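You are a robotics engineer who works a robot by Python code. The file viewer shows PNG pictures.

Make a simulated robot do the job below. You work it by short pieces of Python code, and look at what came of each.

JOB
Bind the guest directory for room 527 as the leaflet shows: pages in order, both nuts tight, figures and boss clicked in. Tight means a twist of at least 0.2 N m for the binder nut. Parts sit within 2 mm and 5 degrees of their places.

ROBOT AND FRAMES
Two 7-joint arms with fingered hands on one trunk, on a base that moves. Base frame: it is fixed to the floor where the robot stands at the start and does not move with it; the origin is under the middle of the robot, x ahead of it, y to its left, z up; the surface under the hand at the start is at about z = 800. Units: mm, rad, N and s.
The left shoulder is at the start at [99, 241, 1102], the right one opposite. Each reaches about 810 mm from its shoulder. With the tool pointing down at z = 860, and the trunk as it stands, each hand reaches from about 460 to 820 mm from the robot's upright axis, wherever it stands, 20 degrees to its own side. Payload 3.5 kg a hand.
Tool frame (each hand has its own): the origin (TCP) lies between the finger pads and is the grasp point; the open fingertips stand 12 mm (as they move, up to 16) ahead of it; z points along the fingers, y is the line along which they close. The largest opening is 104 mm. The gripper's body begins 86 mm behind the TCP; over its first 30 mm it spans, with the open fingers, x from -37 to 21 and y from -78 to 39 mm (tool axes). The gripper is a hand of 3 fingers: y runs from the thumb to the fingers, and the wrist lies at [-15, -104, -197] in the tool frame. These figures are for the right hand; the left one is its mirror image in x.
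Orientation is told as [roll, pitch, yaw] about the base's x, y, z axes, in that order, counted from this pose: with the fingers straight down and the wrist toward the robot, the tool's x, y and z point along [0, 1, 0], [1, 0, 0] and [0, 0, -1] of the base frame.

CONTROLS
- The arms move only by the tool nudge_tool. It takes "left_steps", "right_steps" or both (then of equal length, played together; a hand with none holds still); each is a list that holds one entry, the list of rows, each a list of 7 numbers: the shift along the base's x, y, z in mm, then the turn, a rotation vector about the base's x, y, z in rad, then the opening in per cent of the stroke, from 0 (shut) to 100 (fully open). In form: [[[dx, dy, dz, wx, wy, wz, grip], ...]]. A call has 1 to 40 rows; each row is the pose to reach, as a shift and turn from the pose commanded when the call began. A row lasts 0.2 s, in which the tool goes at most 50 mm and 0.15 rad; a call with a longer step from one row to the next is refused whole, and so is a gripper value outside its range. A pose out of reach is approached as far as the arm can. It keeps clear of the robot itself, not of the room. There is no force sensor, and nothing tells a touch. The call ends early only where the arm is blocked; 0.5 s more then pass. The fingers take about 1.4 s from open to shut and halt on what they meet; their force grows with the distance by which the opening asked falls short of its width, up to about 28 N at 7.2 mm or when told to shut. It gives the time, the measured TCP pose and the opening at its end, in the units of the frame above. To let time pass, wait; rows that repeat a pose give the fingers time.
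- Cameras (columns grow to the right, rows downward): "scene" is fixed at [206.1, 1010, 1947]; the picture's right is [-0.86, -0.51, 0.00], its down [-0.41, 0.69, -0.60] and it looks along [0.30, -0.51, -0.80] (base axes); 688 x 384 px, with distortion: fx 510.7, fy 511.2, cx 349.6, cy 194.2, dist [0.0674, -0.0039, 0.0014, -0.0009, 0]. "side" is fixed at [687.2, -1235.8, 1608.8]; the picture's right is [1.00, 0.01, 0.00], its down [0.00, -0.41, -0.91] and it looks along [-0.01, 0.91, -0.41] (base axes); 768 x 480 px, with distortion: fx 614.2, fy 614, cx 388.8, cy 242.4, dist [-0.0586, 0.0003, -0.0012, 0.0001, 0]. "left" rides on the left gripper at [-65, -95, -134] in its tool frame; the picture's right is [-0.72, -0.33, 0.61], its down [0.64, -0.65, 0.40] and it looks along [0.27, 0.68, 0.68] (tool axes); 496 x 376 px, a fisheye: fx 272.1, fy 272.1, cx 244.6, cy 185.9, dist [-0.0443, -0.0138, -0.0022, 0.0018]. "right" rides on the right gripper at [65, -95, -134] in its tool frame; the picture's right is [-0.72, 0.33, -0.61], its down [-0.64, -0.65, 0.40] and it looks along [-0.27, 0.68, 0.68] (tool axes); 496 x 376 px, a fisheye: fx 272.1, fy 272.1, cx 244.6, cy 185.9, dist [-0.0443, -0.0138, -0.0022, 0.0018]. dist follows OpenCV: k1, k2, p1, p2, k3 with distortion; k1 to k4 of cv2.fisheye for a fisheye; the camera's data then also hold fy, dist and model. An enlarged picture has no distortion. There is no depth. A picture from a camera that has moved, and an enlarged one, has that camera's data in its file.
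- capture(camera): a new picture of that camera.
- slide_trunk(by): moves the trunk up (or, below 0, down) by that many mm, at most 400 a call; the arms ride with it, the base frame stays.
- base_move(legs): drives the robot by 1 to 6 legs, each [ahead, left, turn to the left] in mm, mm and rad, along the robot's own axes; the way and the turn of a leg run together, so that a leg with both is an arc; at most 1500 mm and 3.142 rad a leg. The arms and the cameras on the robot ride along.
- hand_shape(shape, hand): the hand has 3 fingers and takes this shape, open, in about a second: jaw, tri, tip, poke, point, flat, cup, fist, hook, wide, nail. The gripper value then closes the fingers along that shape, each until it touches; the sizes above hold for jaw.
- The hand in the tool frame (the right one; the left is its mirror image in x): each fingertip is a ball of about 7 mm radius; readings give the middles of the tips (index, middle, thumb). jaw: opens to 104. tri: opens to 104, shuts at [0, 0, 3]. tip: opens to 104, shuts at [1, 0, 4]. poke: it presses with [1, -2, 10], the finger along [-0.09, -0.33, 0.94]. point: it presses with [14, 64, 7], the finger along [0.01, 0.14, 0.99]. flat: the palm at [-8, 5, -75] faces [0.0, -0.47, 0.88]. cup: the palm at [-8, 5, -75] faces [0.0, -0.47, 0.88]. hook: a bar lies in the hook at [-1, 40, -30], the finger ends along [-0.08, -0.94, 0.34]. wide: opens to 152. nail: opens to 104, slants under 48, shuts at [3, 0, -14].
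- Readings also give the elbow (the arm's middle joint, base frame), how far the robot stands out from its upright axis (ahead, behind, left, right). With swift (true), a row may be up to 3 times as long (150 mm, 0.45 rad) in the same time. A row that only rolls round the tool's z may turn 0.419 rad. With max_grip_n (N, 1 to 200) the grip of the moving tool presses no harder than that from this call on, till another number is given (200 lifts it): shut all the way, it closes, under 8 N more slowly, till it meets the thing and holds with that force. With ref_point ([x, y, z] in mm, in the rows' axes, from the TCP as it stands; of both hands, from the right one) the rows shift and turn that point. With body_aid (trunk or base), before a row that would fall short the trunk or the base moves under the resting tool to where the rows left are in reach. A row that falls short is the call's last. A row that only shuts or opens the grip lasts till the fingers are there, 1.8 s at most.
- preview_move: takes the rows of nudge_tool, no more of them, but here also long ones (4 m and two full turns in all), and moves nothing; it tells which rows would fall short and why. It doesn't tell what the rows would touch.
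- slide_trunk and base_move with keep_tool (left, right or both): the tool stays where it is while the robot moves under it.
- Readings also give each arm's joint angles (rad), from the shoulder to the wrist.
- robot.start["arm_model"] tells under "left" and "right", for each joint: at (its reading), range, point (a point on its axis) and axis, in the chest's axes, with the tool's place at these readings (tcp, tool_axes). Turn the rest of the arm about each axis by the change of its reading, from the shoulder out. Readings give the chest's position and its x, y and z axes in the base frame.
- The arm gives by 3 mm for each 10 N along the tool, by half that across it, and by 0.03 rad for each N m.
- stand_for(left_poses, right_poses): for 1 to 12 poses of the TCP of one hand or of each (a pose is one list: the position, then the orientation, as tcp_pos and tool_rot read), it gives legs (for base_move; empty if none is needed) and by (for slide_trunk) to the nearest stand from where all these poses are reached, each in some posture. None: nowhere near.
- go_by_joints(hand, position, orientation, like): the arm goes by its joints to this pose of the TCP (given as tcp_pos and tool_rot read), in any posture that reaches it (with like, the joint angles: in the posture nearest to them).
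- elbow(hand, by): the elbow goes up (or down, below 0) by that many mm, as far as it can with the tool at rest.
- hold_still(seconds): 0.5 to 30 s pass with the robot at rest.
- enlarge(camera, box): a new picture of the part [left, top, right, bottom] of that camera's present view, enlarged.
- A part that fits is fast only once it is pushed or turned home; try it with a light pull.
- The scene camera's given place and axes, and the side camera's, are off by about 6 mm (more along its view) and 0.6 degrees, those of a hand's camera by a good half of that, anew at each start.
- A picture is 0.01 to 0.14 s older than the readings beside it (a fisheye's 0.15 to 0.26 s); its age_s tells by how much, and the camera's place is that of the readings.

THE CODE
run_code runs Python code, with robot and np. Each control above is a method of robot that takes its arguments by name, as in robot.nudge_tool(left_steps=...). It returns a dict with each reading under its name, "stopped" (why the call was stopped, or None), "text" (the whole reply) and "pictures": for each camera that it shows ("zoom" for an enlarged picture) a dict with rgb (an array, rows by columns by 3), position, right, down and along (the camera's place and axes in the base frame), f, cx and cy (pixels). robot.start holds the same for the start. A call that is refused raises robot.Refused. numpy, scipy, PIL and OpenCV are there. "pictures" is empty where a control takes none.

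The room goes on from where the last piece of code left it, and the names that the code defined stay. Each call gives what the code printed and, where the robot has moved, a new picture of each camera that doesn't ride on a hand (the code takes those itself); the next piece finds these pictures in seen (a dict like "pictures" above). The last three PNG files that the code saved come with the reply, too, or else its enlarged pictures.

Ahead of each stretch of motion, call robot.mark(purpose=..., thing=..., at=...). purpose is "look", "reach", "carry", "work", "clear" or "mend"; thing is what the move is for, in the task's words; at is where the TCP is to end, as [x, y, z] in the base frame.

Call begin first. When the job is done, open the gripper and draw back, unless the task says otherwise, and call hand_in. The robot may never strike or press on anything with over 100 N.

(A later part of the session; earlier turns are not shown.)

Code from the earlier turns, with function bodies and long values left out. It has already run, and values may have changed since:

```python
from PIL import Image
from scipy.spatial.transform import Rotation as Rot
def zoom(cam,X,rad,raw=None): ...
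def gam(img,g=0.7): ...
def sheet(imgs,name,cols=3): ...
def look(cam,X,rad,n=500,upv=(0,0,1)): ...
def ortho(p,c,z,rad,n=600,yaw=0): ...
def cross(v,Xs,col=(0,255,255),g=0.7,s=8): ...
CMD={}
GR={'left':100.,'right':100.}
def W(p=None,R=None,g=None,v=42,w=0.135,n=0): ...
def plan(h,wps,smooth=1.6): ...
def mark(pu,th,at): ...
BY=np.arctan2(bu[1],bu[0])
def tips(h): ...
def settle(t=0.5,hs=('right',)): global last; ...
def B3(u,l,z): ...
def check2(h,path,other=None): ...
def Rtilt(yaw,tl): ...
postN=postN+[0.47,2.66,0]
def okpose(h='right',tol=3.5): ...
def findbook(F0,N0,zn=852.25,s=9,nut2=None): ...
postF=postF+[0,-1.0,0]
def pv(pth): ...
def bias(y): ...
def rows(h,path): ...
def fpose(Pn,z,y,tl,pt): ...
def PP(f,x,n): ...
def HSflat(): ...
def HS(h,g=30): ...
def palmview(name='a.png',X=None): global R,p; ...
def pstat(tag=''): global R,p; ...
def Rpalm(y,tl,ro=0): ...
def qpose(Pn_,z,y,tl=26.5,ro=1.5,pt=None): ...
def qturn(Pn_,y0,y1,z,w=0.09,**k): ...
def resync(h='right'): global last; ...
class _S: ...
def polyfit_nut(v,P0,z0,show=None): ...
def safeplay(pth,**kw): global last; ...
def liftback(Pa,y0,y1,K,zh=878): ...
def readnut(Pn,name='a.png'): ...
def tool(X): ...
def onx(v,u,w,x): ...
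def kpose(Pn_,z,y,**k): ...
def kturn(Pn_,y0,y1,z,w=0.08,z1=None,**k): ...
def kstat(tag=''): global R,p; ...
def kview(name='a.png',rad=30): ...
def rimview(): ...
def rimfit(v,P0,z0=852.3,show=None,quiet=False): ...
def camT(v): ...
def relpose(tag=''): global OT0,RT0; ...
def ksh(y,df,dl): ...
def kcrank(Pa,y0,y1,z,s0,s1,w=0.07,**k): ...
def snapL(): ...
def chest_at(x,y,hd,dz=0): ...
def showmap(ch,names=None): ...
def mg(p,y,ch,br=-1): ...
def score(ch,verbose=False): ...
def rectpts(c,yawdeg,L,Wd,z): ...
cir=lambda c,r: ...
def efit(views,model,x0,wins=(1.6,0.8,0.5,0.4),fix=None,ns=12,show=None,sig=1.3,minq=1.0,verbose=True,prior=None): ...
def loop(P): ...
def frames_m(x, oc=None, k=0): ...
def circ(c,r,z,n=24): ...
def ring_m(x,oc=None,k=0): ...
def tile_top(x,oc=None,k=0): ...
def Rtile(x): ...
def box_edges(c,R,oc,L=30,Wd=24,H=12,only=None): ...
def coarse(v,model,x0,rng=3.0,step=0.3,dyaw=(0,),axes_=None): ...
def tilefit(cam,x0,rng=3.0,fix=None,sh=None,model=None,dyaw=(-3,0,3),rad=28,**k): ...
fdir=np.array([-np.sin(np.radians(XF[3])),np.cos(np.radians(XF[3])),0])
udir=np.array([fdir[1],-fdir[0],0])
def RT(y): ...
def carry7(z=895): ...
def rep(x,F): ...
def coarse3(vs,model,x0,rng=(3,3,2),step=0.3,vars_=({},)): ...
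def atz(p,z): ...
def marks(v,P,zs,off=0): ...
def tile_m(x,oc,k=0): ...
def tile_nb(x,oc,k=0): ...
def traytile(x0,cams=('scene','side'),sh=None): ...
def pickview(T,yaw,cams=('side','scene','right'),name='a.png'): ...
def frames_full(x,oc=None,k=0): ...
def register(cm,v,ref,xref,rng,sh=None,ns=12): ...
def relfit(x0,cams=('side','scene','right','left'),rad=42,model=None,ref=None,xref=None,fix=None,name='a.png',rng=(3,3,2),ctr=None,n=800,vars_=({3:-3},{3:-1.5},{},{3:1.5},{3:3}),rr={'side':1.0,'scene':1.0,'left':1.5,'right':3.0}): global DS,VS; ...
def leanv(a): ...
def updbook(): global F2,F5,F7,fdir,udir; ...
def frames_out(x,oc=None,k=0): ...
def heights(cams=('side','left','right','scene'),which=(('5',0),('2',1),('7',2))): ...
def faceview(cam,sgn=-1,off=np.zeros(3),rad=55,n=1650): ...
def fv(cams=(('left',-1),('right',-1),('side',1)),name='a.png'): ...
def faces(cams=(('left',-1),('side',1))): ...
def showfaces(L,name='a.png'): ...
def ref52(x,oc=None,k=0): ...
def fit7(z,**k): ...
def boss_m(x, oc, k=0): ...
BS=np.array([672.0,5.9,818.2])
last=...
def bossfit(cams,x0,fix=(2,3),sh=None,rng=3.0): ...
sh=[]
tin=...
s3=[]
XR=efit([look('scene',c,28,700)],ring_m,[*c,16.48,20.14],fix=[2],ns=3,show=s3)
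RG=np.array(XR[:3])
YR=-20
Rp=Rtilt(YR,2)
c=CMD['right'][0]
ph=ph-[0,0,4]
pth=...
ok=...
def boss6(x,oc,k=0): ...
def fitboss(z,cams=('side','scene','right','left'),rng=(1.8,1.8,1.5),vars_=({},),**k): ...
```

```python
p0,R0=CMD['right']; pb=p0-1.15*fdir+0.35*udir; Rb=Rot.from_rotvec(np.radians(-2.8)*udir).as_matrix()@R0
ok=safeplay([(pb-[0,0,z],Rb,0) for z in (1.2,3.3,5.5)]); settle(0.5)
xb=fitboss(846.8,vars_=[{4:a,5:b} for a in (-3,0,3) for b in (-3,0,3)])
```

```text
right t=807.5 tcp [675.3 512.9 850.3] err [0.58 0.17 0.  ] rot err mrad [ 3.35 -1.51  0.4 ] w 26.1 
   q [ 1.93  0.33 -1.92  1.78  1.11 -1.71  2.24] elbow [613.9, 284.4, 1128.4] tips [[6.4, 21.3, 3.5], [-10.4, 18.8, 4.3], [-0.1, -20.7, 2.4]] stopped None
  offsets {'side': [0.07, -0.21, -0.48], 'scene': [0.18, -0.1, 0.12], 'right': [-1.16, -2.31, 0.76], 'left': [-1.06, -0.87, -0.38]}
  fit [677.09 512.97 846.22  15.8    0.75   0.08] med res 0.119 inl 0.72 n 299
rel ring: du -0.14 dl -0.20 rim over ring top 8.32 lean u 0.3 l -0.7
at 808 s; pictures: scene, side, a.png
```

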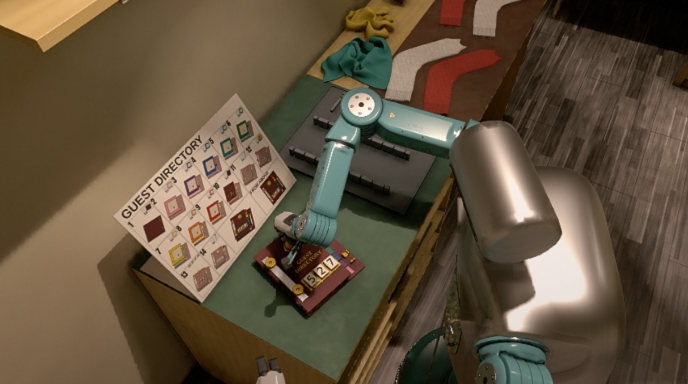

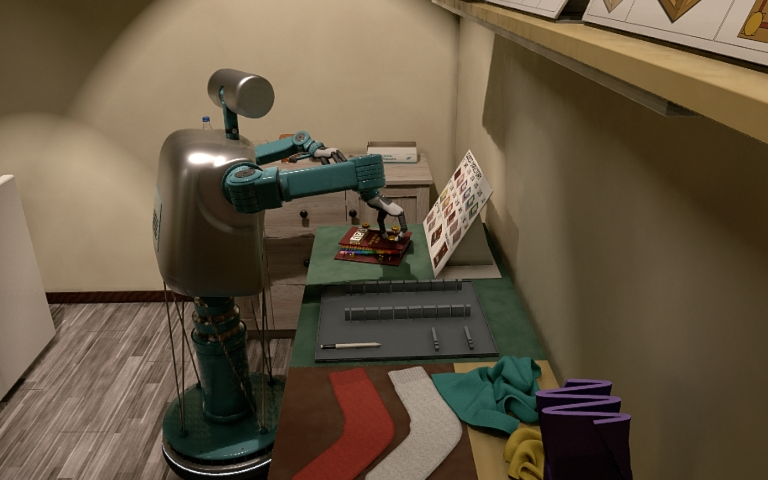

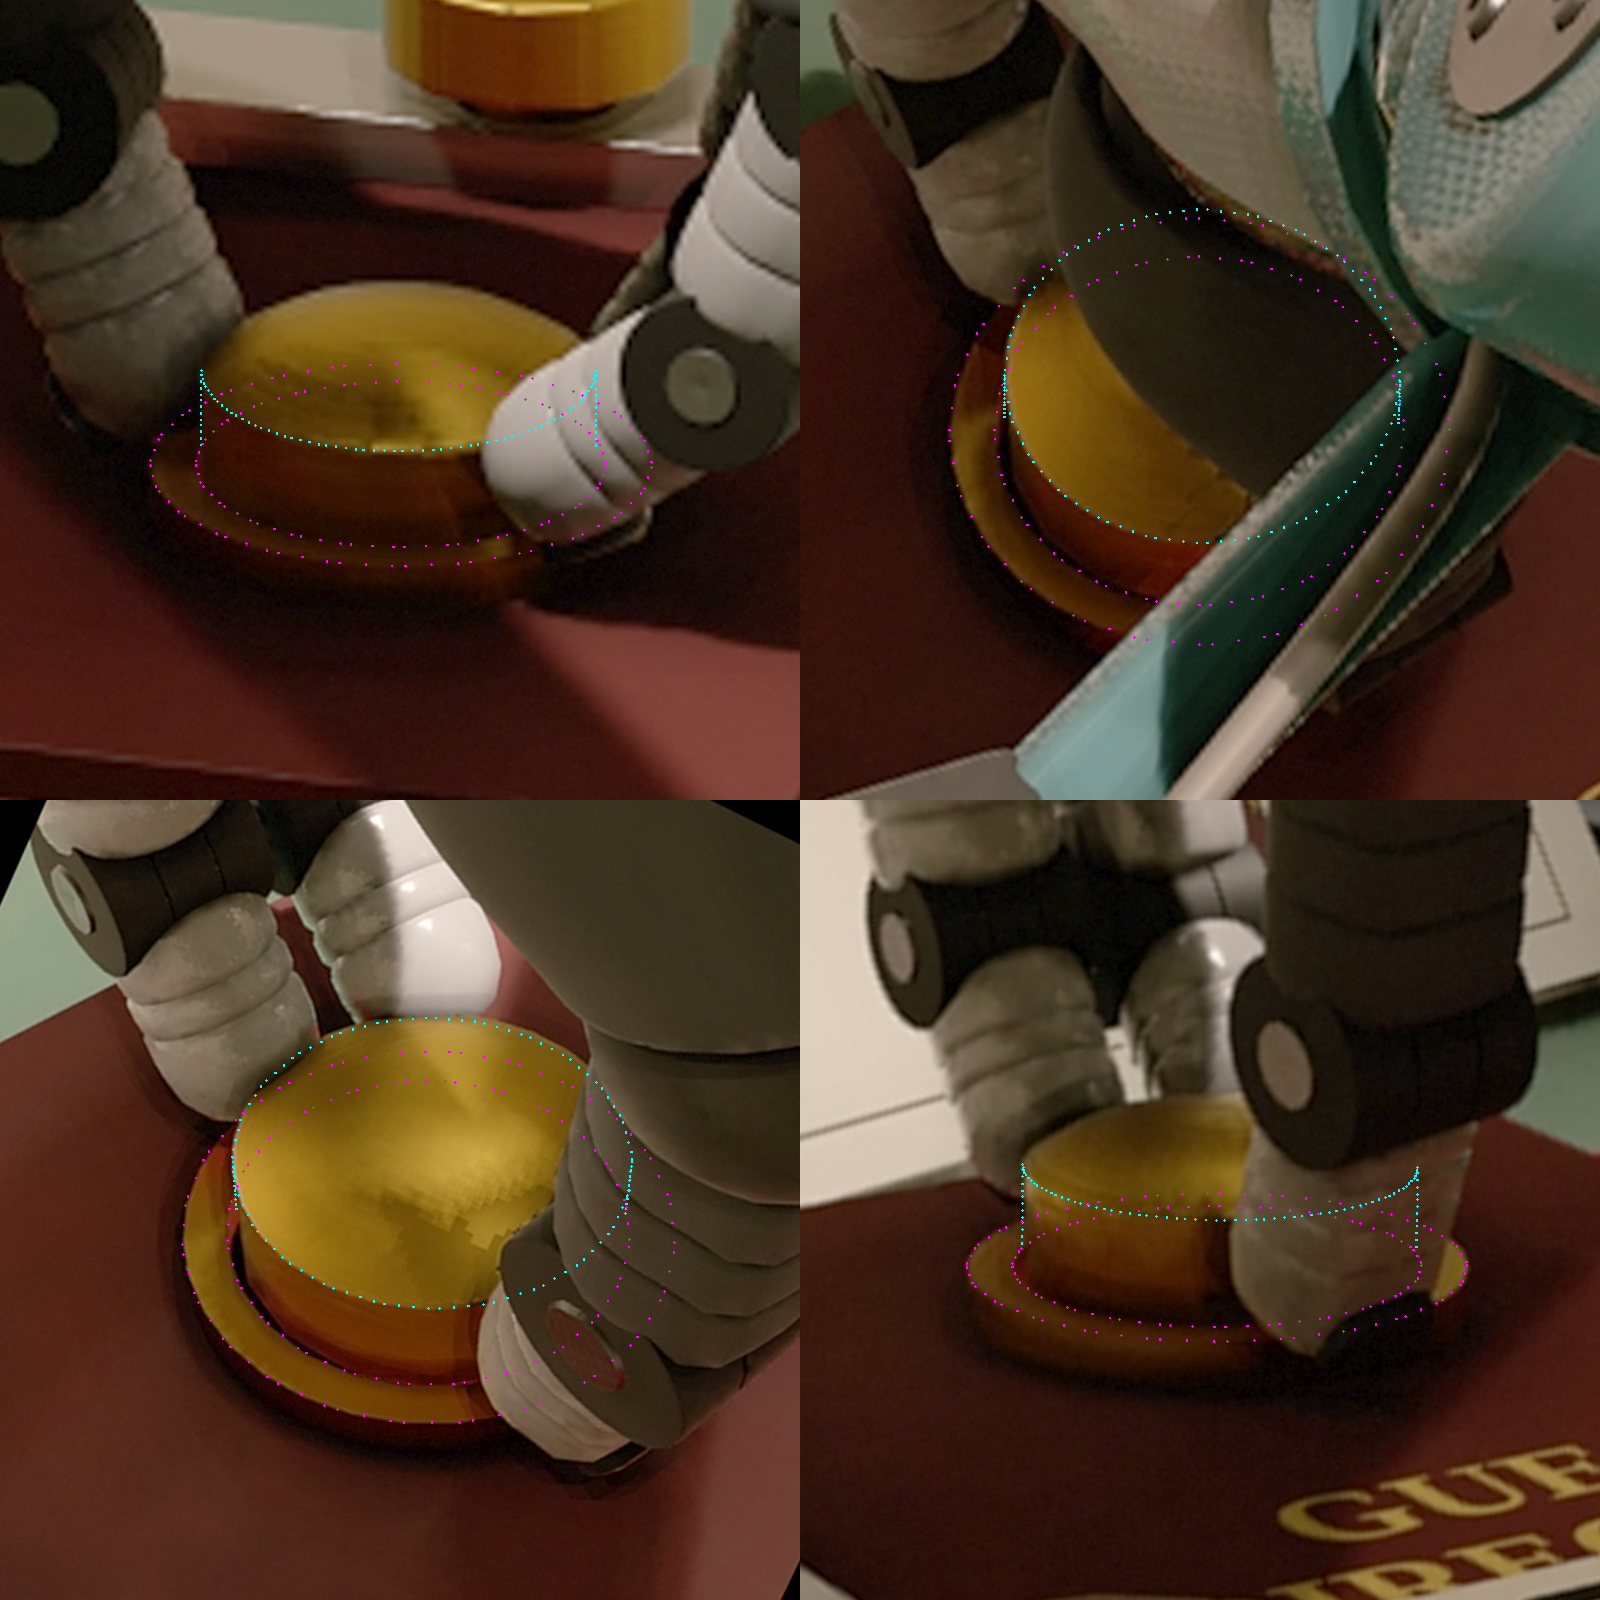

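```python
zb=pb[2]-5.5
mark('work','boss',atz(pb,zb-5))
ok=safeplay([(atz(pb,zb-z),Rb,0) for z in (1.5,3.3,5,5,3,1.1)],max_grip_n=8); settle(0.5)
xb=fitboss(845.4)
```

```text
right t=809.4 tcp [674.7 512.8 847.8] err [-0.02  0.07 -1.4 ] rot err mrad [ 3.01 -2.45 -0.6 ] w 25.6 
   q [ 1.92  0.33 -1.92  1.78  1.11 -1.7   2.24] elbow [616.0, 282.5, 1131.7] tips [[6.1, 20.1, 4.4], [-11.1, 19.4, 3.4], [-0.1, -20.7, 2.4]] stopped None
  offsets {'side': [0.03, -0.22, -0.5], 'scene': [0.08, -0.14, 0.09], 'right': [-1.04, -2.71, -1.63], 'left': [-1.0, -0.83, -0.34]}
  fit [677.21 513.59 845.02  15.8    1.     0.18] med res 0.116 inl 0.70 n 288
rel ring: du -0.18 dl 0.43 rim over ring top 7.12 lean u 0.4 l -0.9
at 809 s; pictures: scene, side, a.png
```

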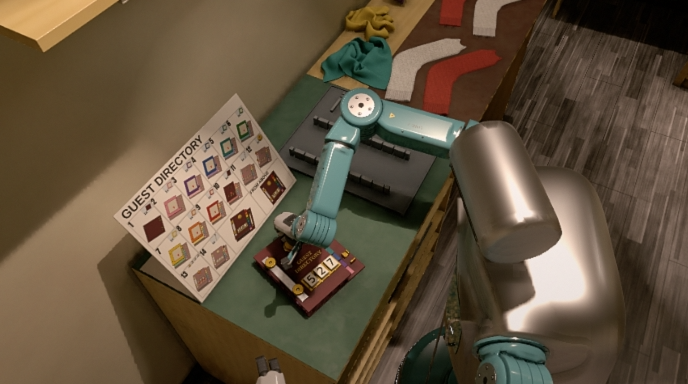

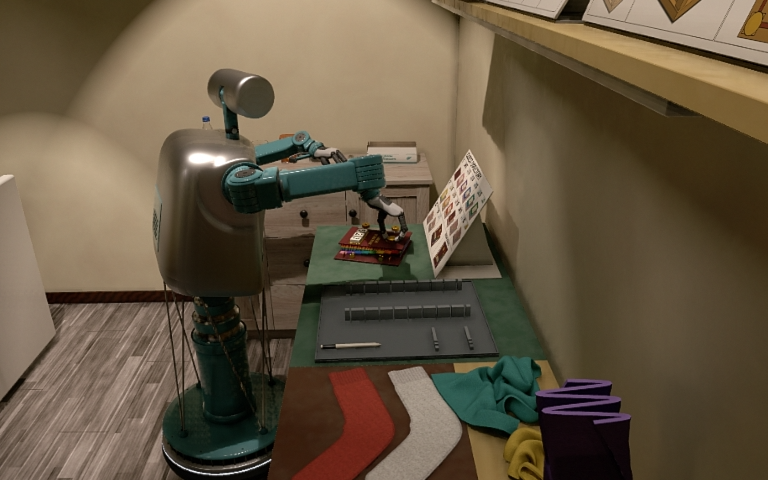

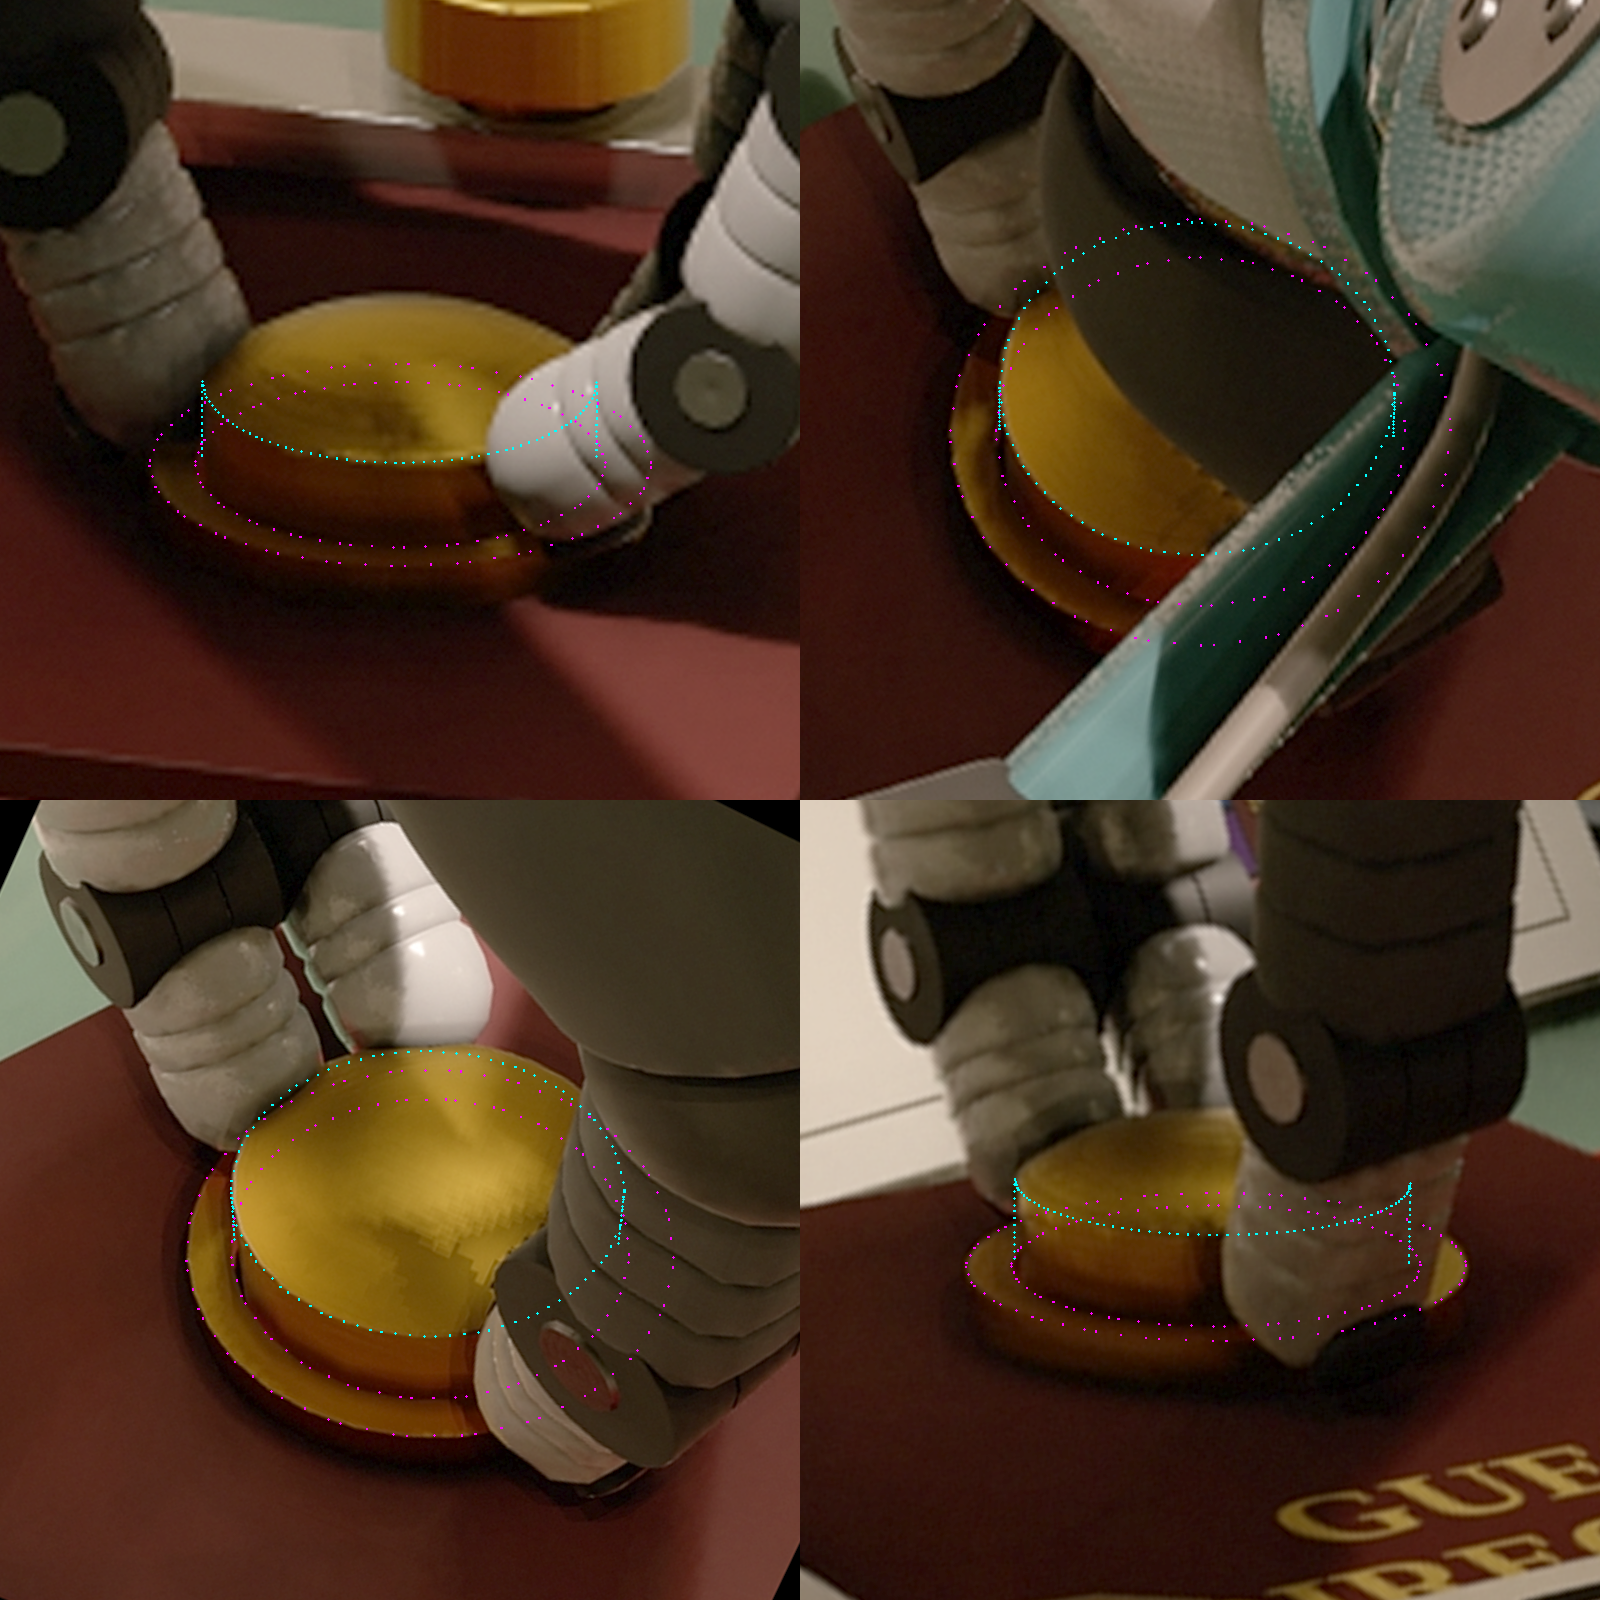

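```python
ok=safeplay([(atz(pb,zb+1.0),Rb,0)],max_grip_n=5); settle(0.5)
xb=fitboss(845.4)
PM=np.array([588,-37,812.5]); ims=[gam(ortho(zoom('side',PM,95),PM,812.5,80,960,np.pi/2)['rgb'])[330:630]]
CM=B3(0,-161,816)
for cm in ('side','scene'): ims.append(gam(ortho(zoom(cm,CM,100),CM,816,90,960,BY+np.pi/2)['rgb'])[330:630])
Image.fromarray(np.concatenate(ims)).resize((1920,1800),Image.LANCZOS).save('b.png')
```

```text
right t=810.6 tcp [675.5 513.6 848.8] err [ 0.78  0.87 -2.5 ] rot err mrad [ 3.01 -2.45 -0.6 ] w 24.9 
   q [ 1.92  0.33 -1.92  1.78  1.11 -1.71  2.24] elbow [614.4, 280.6, 1129.3] tips [[6.6, 21.5, 4.2], [-11.0, 19.8, 3.6], [-0.1, -20.7, 2.4]] stopped None
  offsets {'side': [-0.11, -0.18, -0.4], 'scene': [0.18, -0.13, 0.13], 'right': [-1.94, -2.28, -0.34], 'left': [-1.02, -0.82, -0.4]}
  fit [677.49 513.06 844.51  15.8   -1.07   0.92] med res 0.130 inl 0.70 n 286
rel ring: du 0.23 dl -0.01 rim over ring top 6.61 lean u 0.6 l 1.3
at 811 s; pictures: scene, side, a.png, b.png
```

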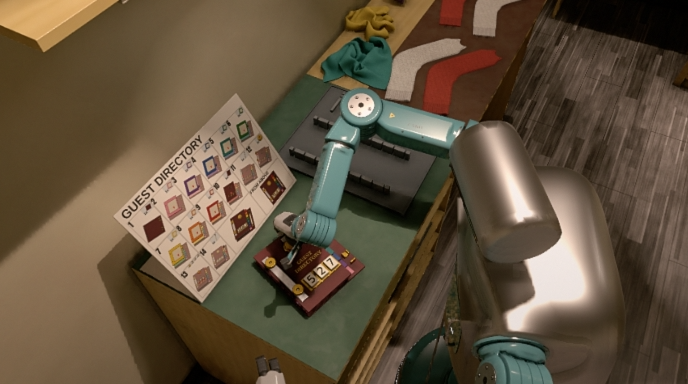

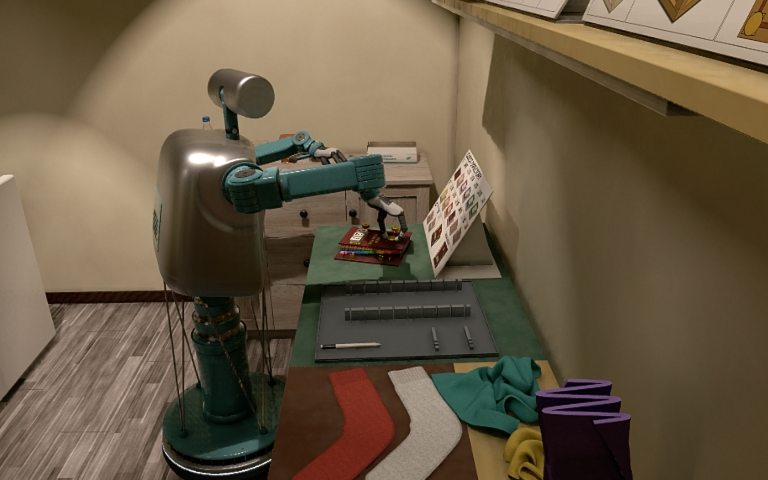

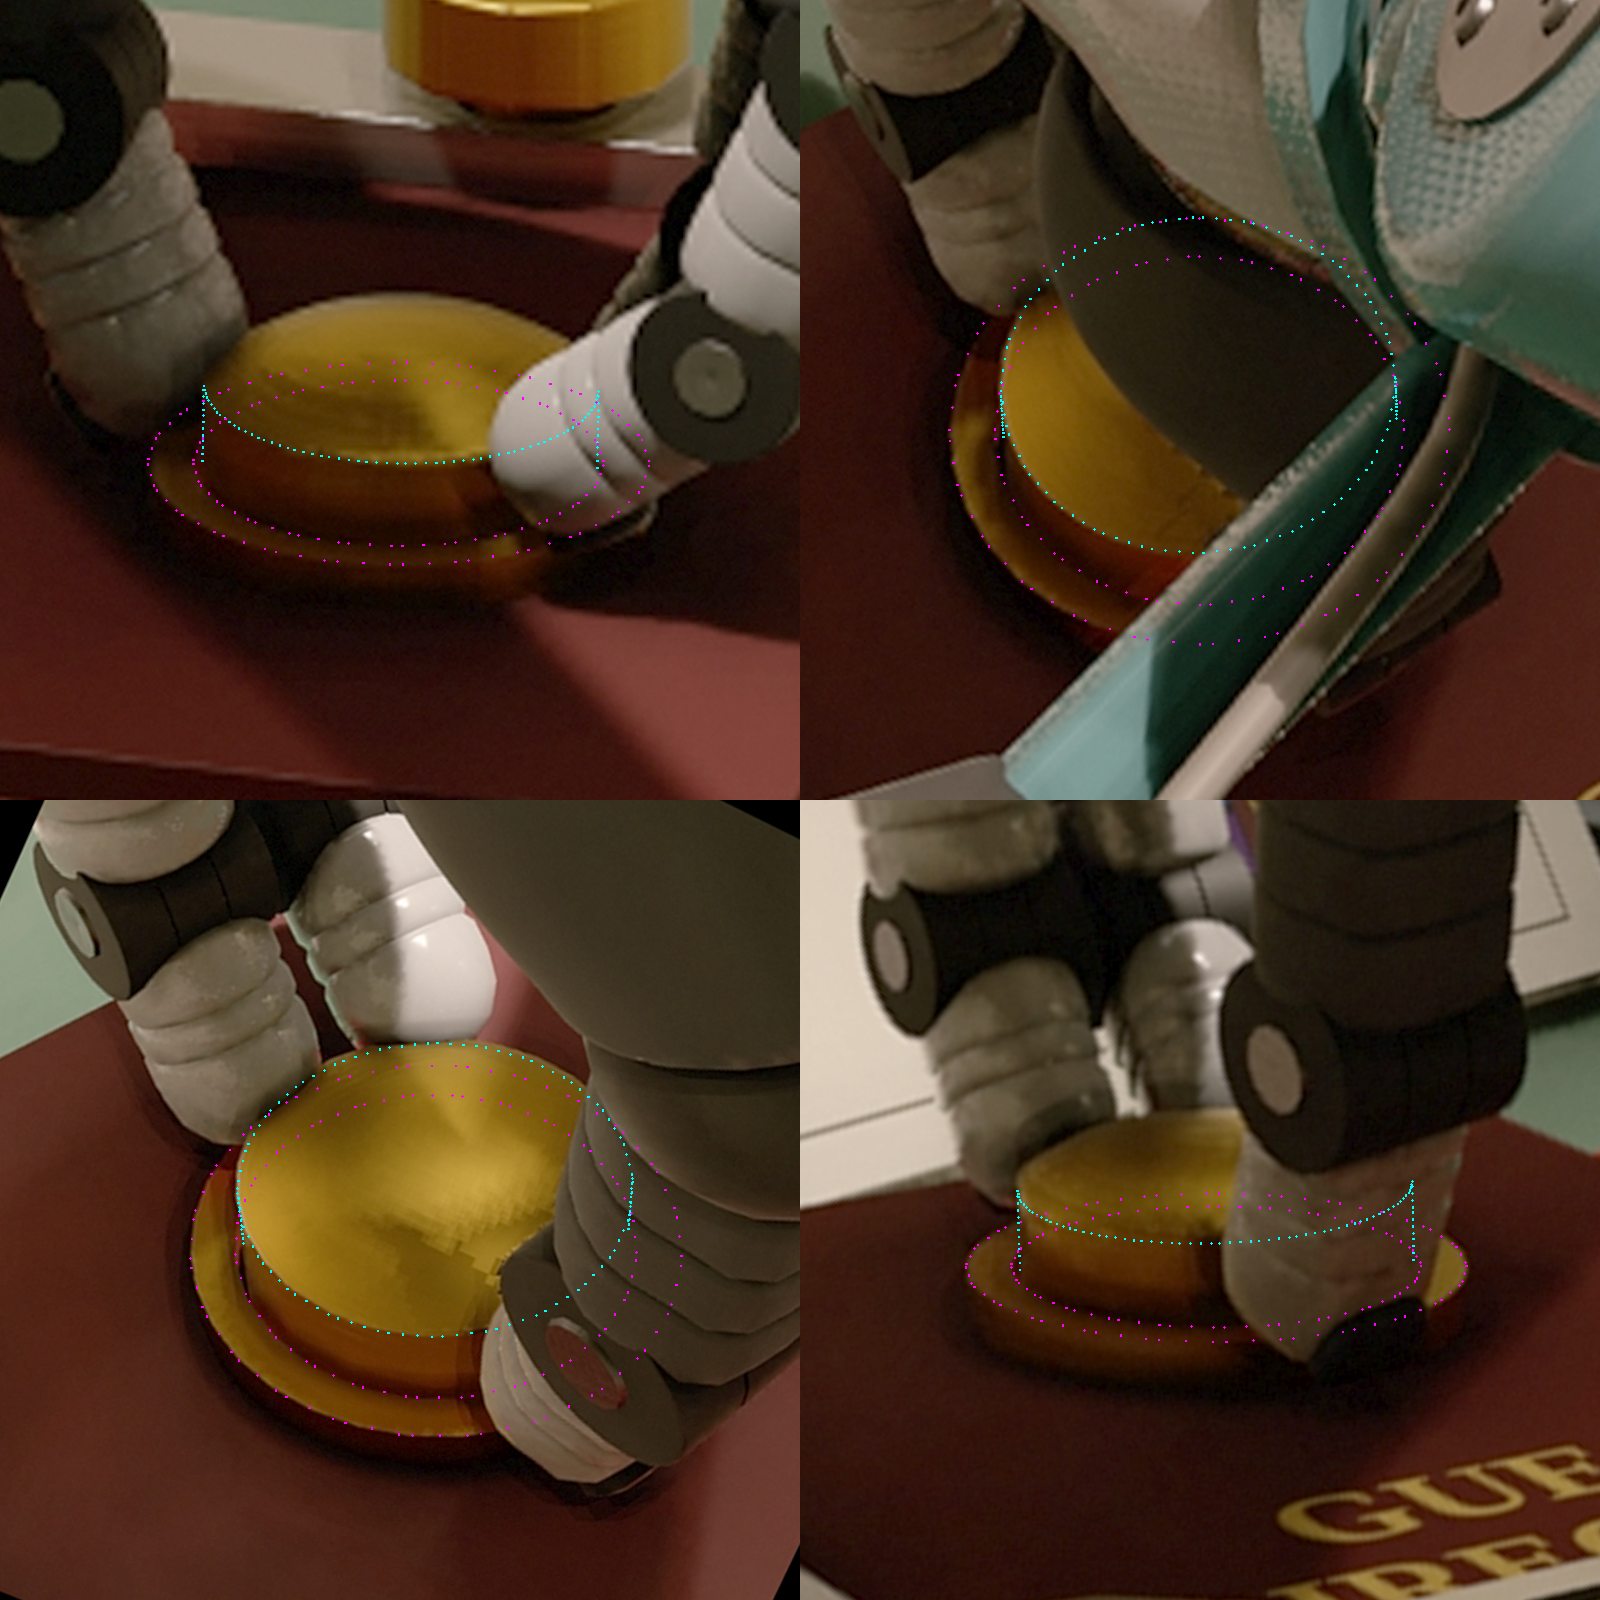

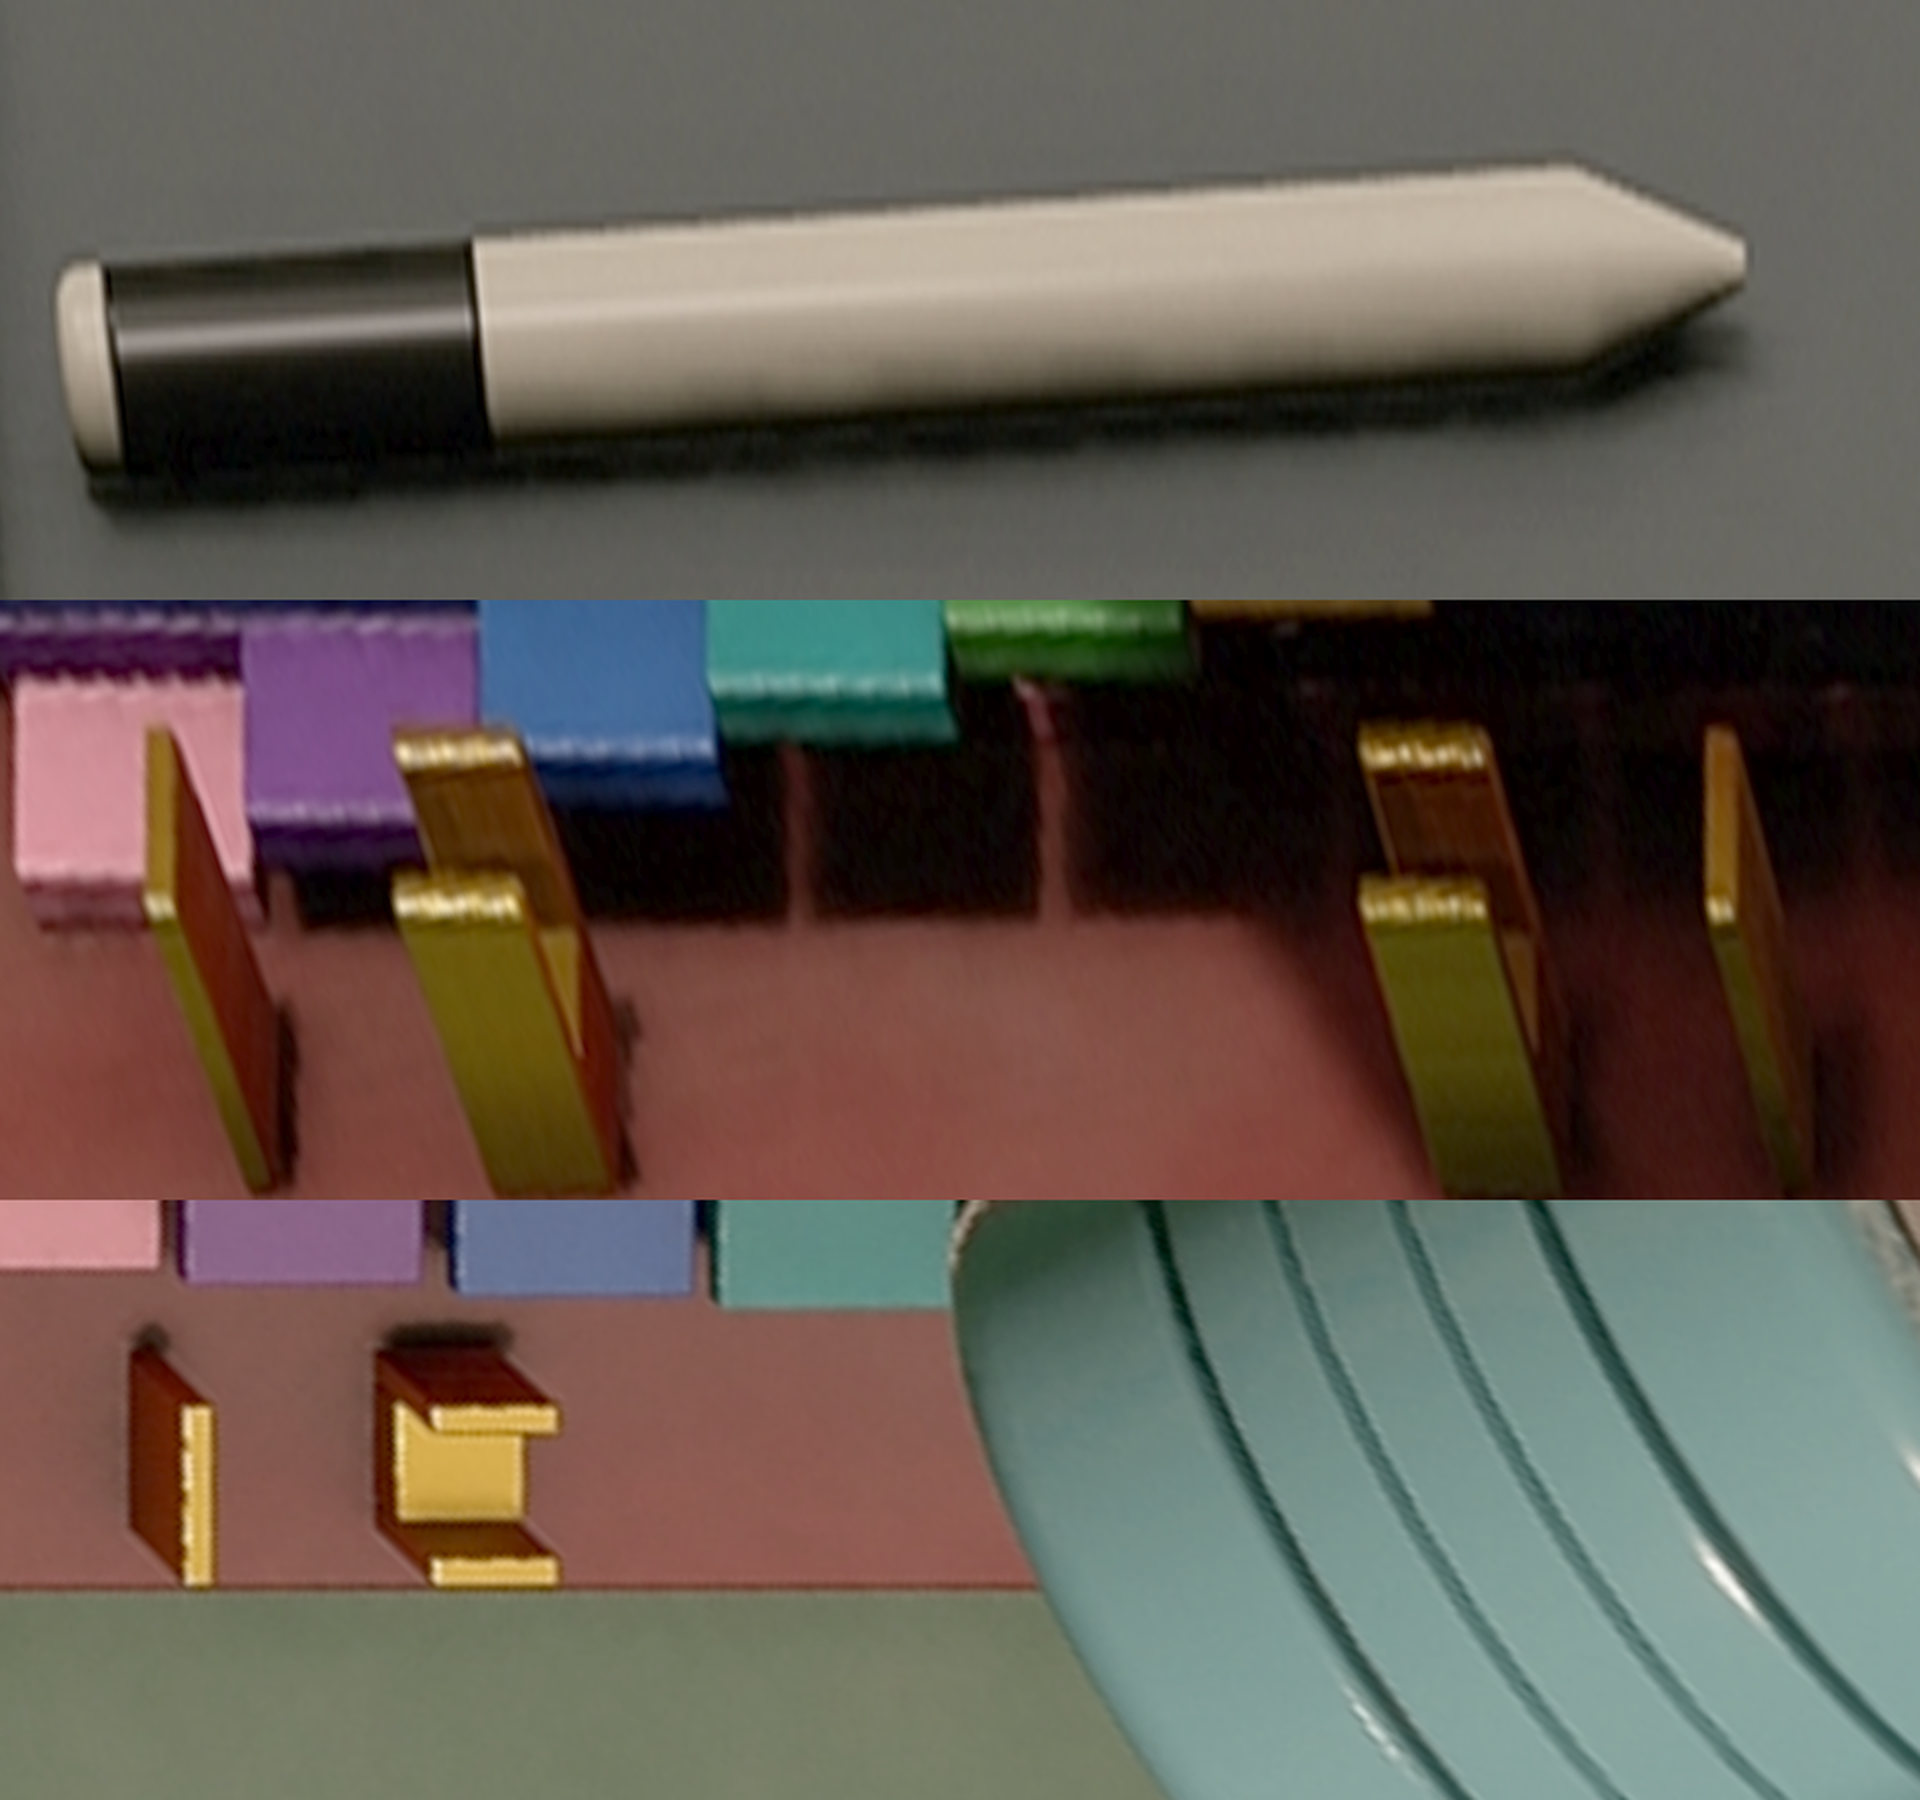

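```python
PY=3.3; ep=np.array([np.cos(np.radians(PY)),np.sin(np.radians(PY)),0]); PM=np.array([583.1,-37.2,812.2]); RP=Rtilt(PY-90,2); gP=PM+20*ep-[1.5,0,0]
c0=atz(pb,zb-1.0); sv=CMD['right']; CMD['right']=(c0,Rb); GR0=GR['right']; GR['right']=42
pth=plan('right',[W(c0+[0,0,22],v=10),W((715,400,888),Rtilt(-28,6)),W((720,170,885),Rtilt(-62,4),g=22),W(atz(gP,856),RP),W(atz(gP,833),v=12)])
CMD['right']=(atz(gP,821.5),RP); c=CMD['right'][0]; RC=Rtilt(np.degrees(BY)+90,22); pc=B3(-20,-159.5,835)
p2_=plan('right',[W(c+[0,0,14],v=8),W(c+[25,10,55],Rtilt(-75,2),v=28),W((710,120,885),Rtilt(-20,6)),W((690,300,885),Rtilt(40,15)),W(pc+[6,-14,25],RC),W(pc,RC,v=14),W(atz(pc,820),v=8)])
CMD['right']=sv; GR['right']=GR0
full=pth+[(atz(gP,821.5),RP,22)]+p2_; print(len(pth),len(p2_)); print(pv(pth)); print(robot.preview_move(right_steps=[rows('right',full)[::-1][::2][::-1]])['text'][:250]); check2('right',full,[(*CMD['left'],14)])
```

```text
20 29
every row is in reach
every row is in reach
right fingertips at the last pose, as now bent (base frame): [[581.0, 470.0, 824.0], [597.0, 465.0, 823.0], [577.0, 430.0, 809.0]]
leaflet    82   87   89   85   79   75   76   81  102  130  153  156  173  197  225  257  287  298  295  293  289  290  292  293  291  283  272  264  258  255  253  228  201  177  154  135  119  109  101   98  109  127  145  165  183  189  187  186  185  184
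zmin      841  849  858  864  870  873  874  874  874  874  873  870  866  861  856  851  845  836  826  822  810  813  820  835  855  865  866  867  868  869  870  871  871  871  870  869  869  868  868  867  863  858  852  846  839  829  817  808  801  799
other     162  163  172  202  242  281  319  358  400  440  474  505  533  562  592  623  652  663  662  662  661  662  662  662  661  653  640  619  599  582  567  554  541  530  520  513  507  503  499  496  464  428  393  359  331  318  315  315  317  318
ikerr       0    0    0    0    0    0    0    0    0    0    0    0    0    0    0    0    0    0    0    0    0    0    0    0    0    0    0    0    0    0    0    0    0    0    0    0    0    0    0    0    0    0    0    0    0    0    0    0    0    0
marg       29   29   28   27   26   25   21   18   15   13   11    9    7    7    9   13   19   24   29   30   32   31   30   29   28   25   22   19   18   17   17   18   16   13   11   10    9   10   11   13   13   11   10    9   11   12   13   15   16   17
q end [ 1.02  1.27 -1.29  2.35  0.64 -0.41  0.51] elbow [ 514.    8. 1025.]
at 811 s; pictures: scene, side
```

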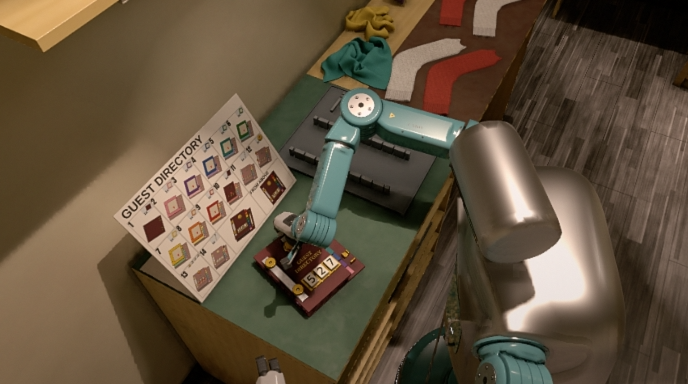

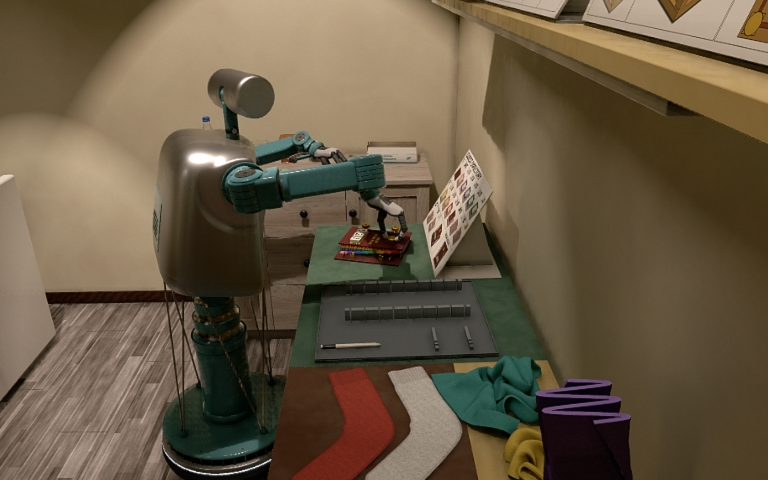

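```python
mark('clear','boss',c0+[0,0,22])
ok=safeplay([(c0,Rb,0)]); ok=safeplay([(c0,Rb,42)],max_grip_n=5); print(last['right_grip_width'])
if last['right_grip_width']>37:
    mark('reach','pen',atz(gP,821.5)); ok=safeplay(pth); settle(0.5); okpose()
    Tp=tips('right')-[0,0,1.5]; G=PM+20*ep
    sheet([cross(look(cm,G+[0,0,8],36,640),np.r_[Tp,[G+k*ep for k in (-30,-15,15,30)]]) for cm in ('side','scene','right')],'a.png',3)
    xb=fitboss(845.2,cams=('scene','left'),name='b.png')
```

```text
41.4
right t=817.4 tcp [602.4 -35.  831.9] err [ 0.83  1.05 -1.1 ] rot err mrad [ 4.08 -2.76  2.3 ] w 24.0 
   q [ 1.89  1.98 -1.94  2.2   0.82 -1.78  2.19] elbow [353.5, -77.9, 1084.7] tips [[5.9, 19.1, 3.7], [-11.0, 18.9, 3.7], [0.2, -20.0, 3.2]] stopped None
  offsets {'scene': [0.06, -0.08, 0.06], 'left': [-1.07, -0.85, -0.44]}
  fit [677.28 513.08 844.99  15.8    0.     0.71] med res 0.065 inl 0.88 n 180
rel ring: du 0.02 dl -0.04 rim over ring top 7.09 lean u 0.7 l 0.2
at 817 s; pictures: scene, side, a.png, b.png
```

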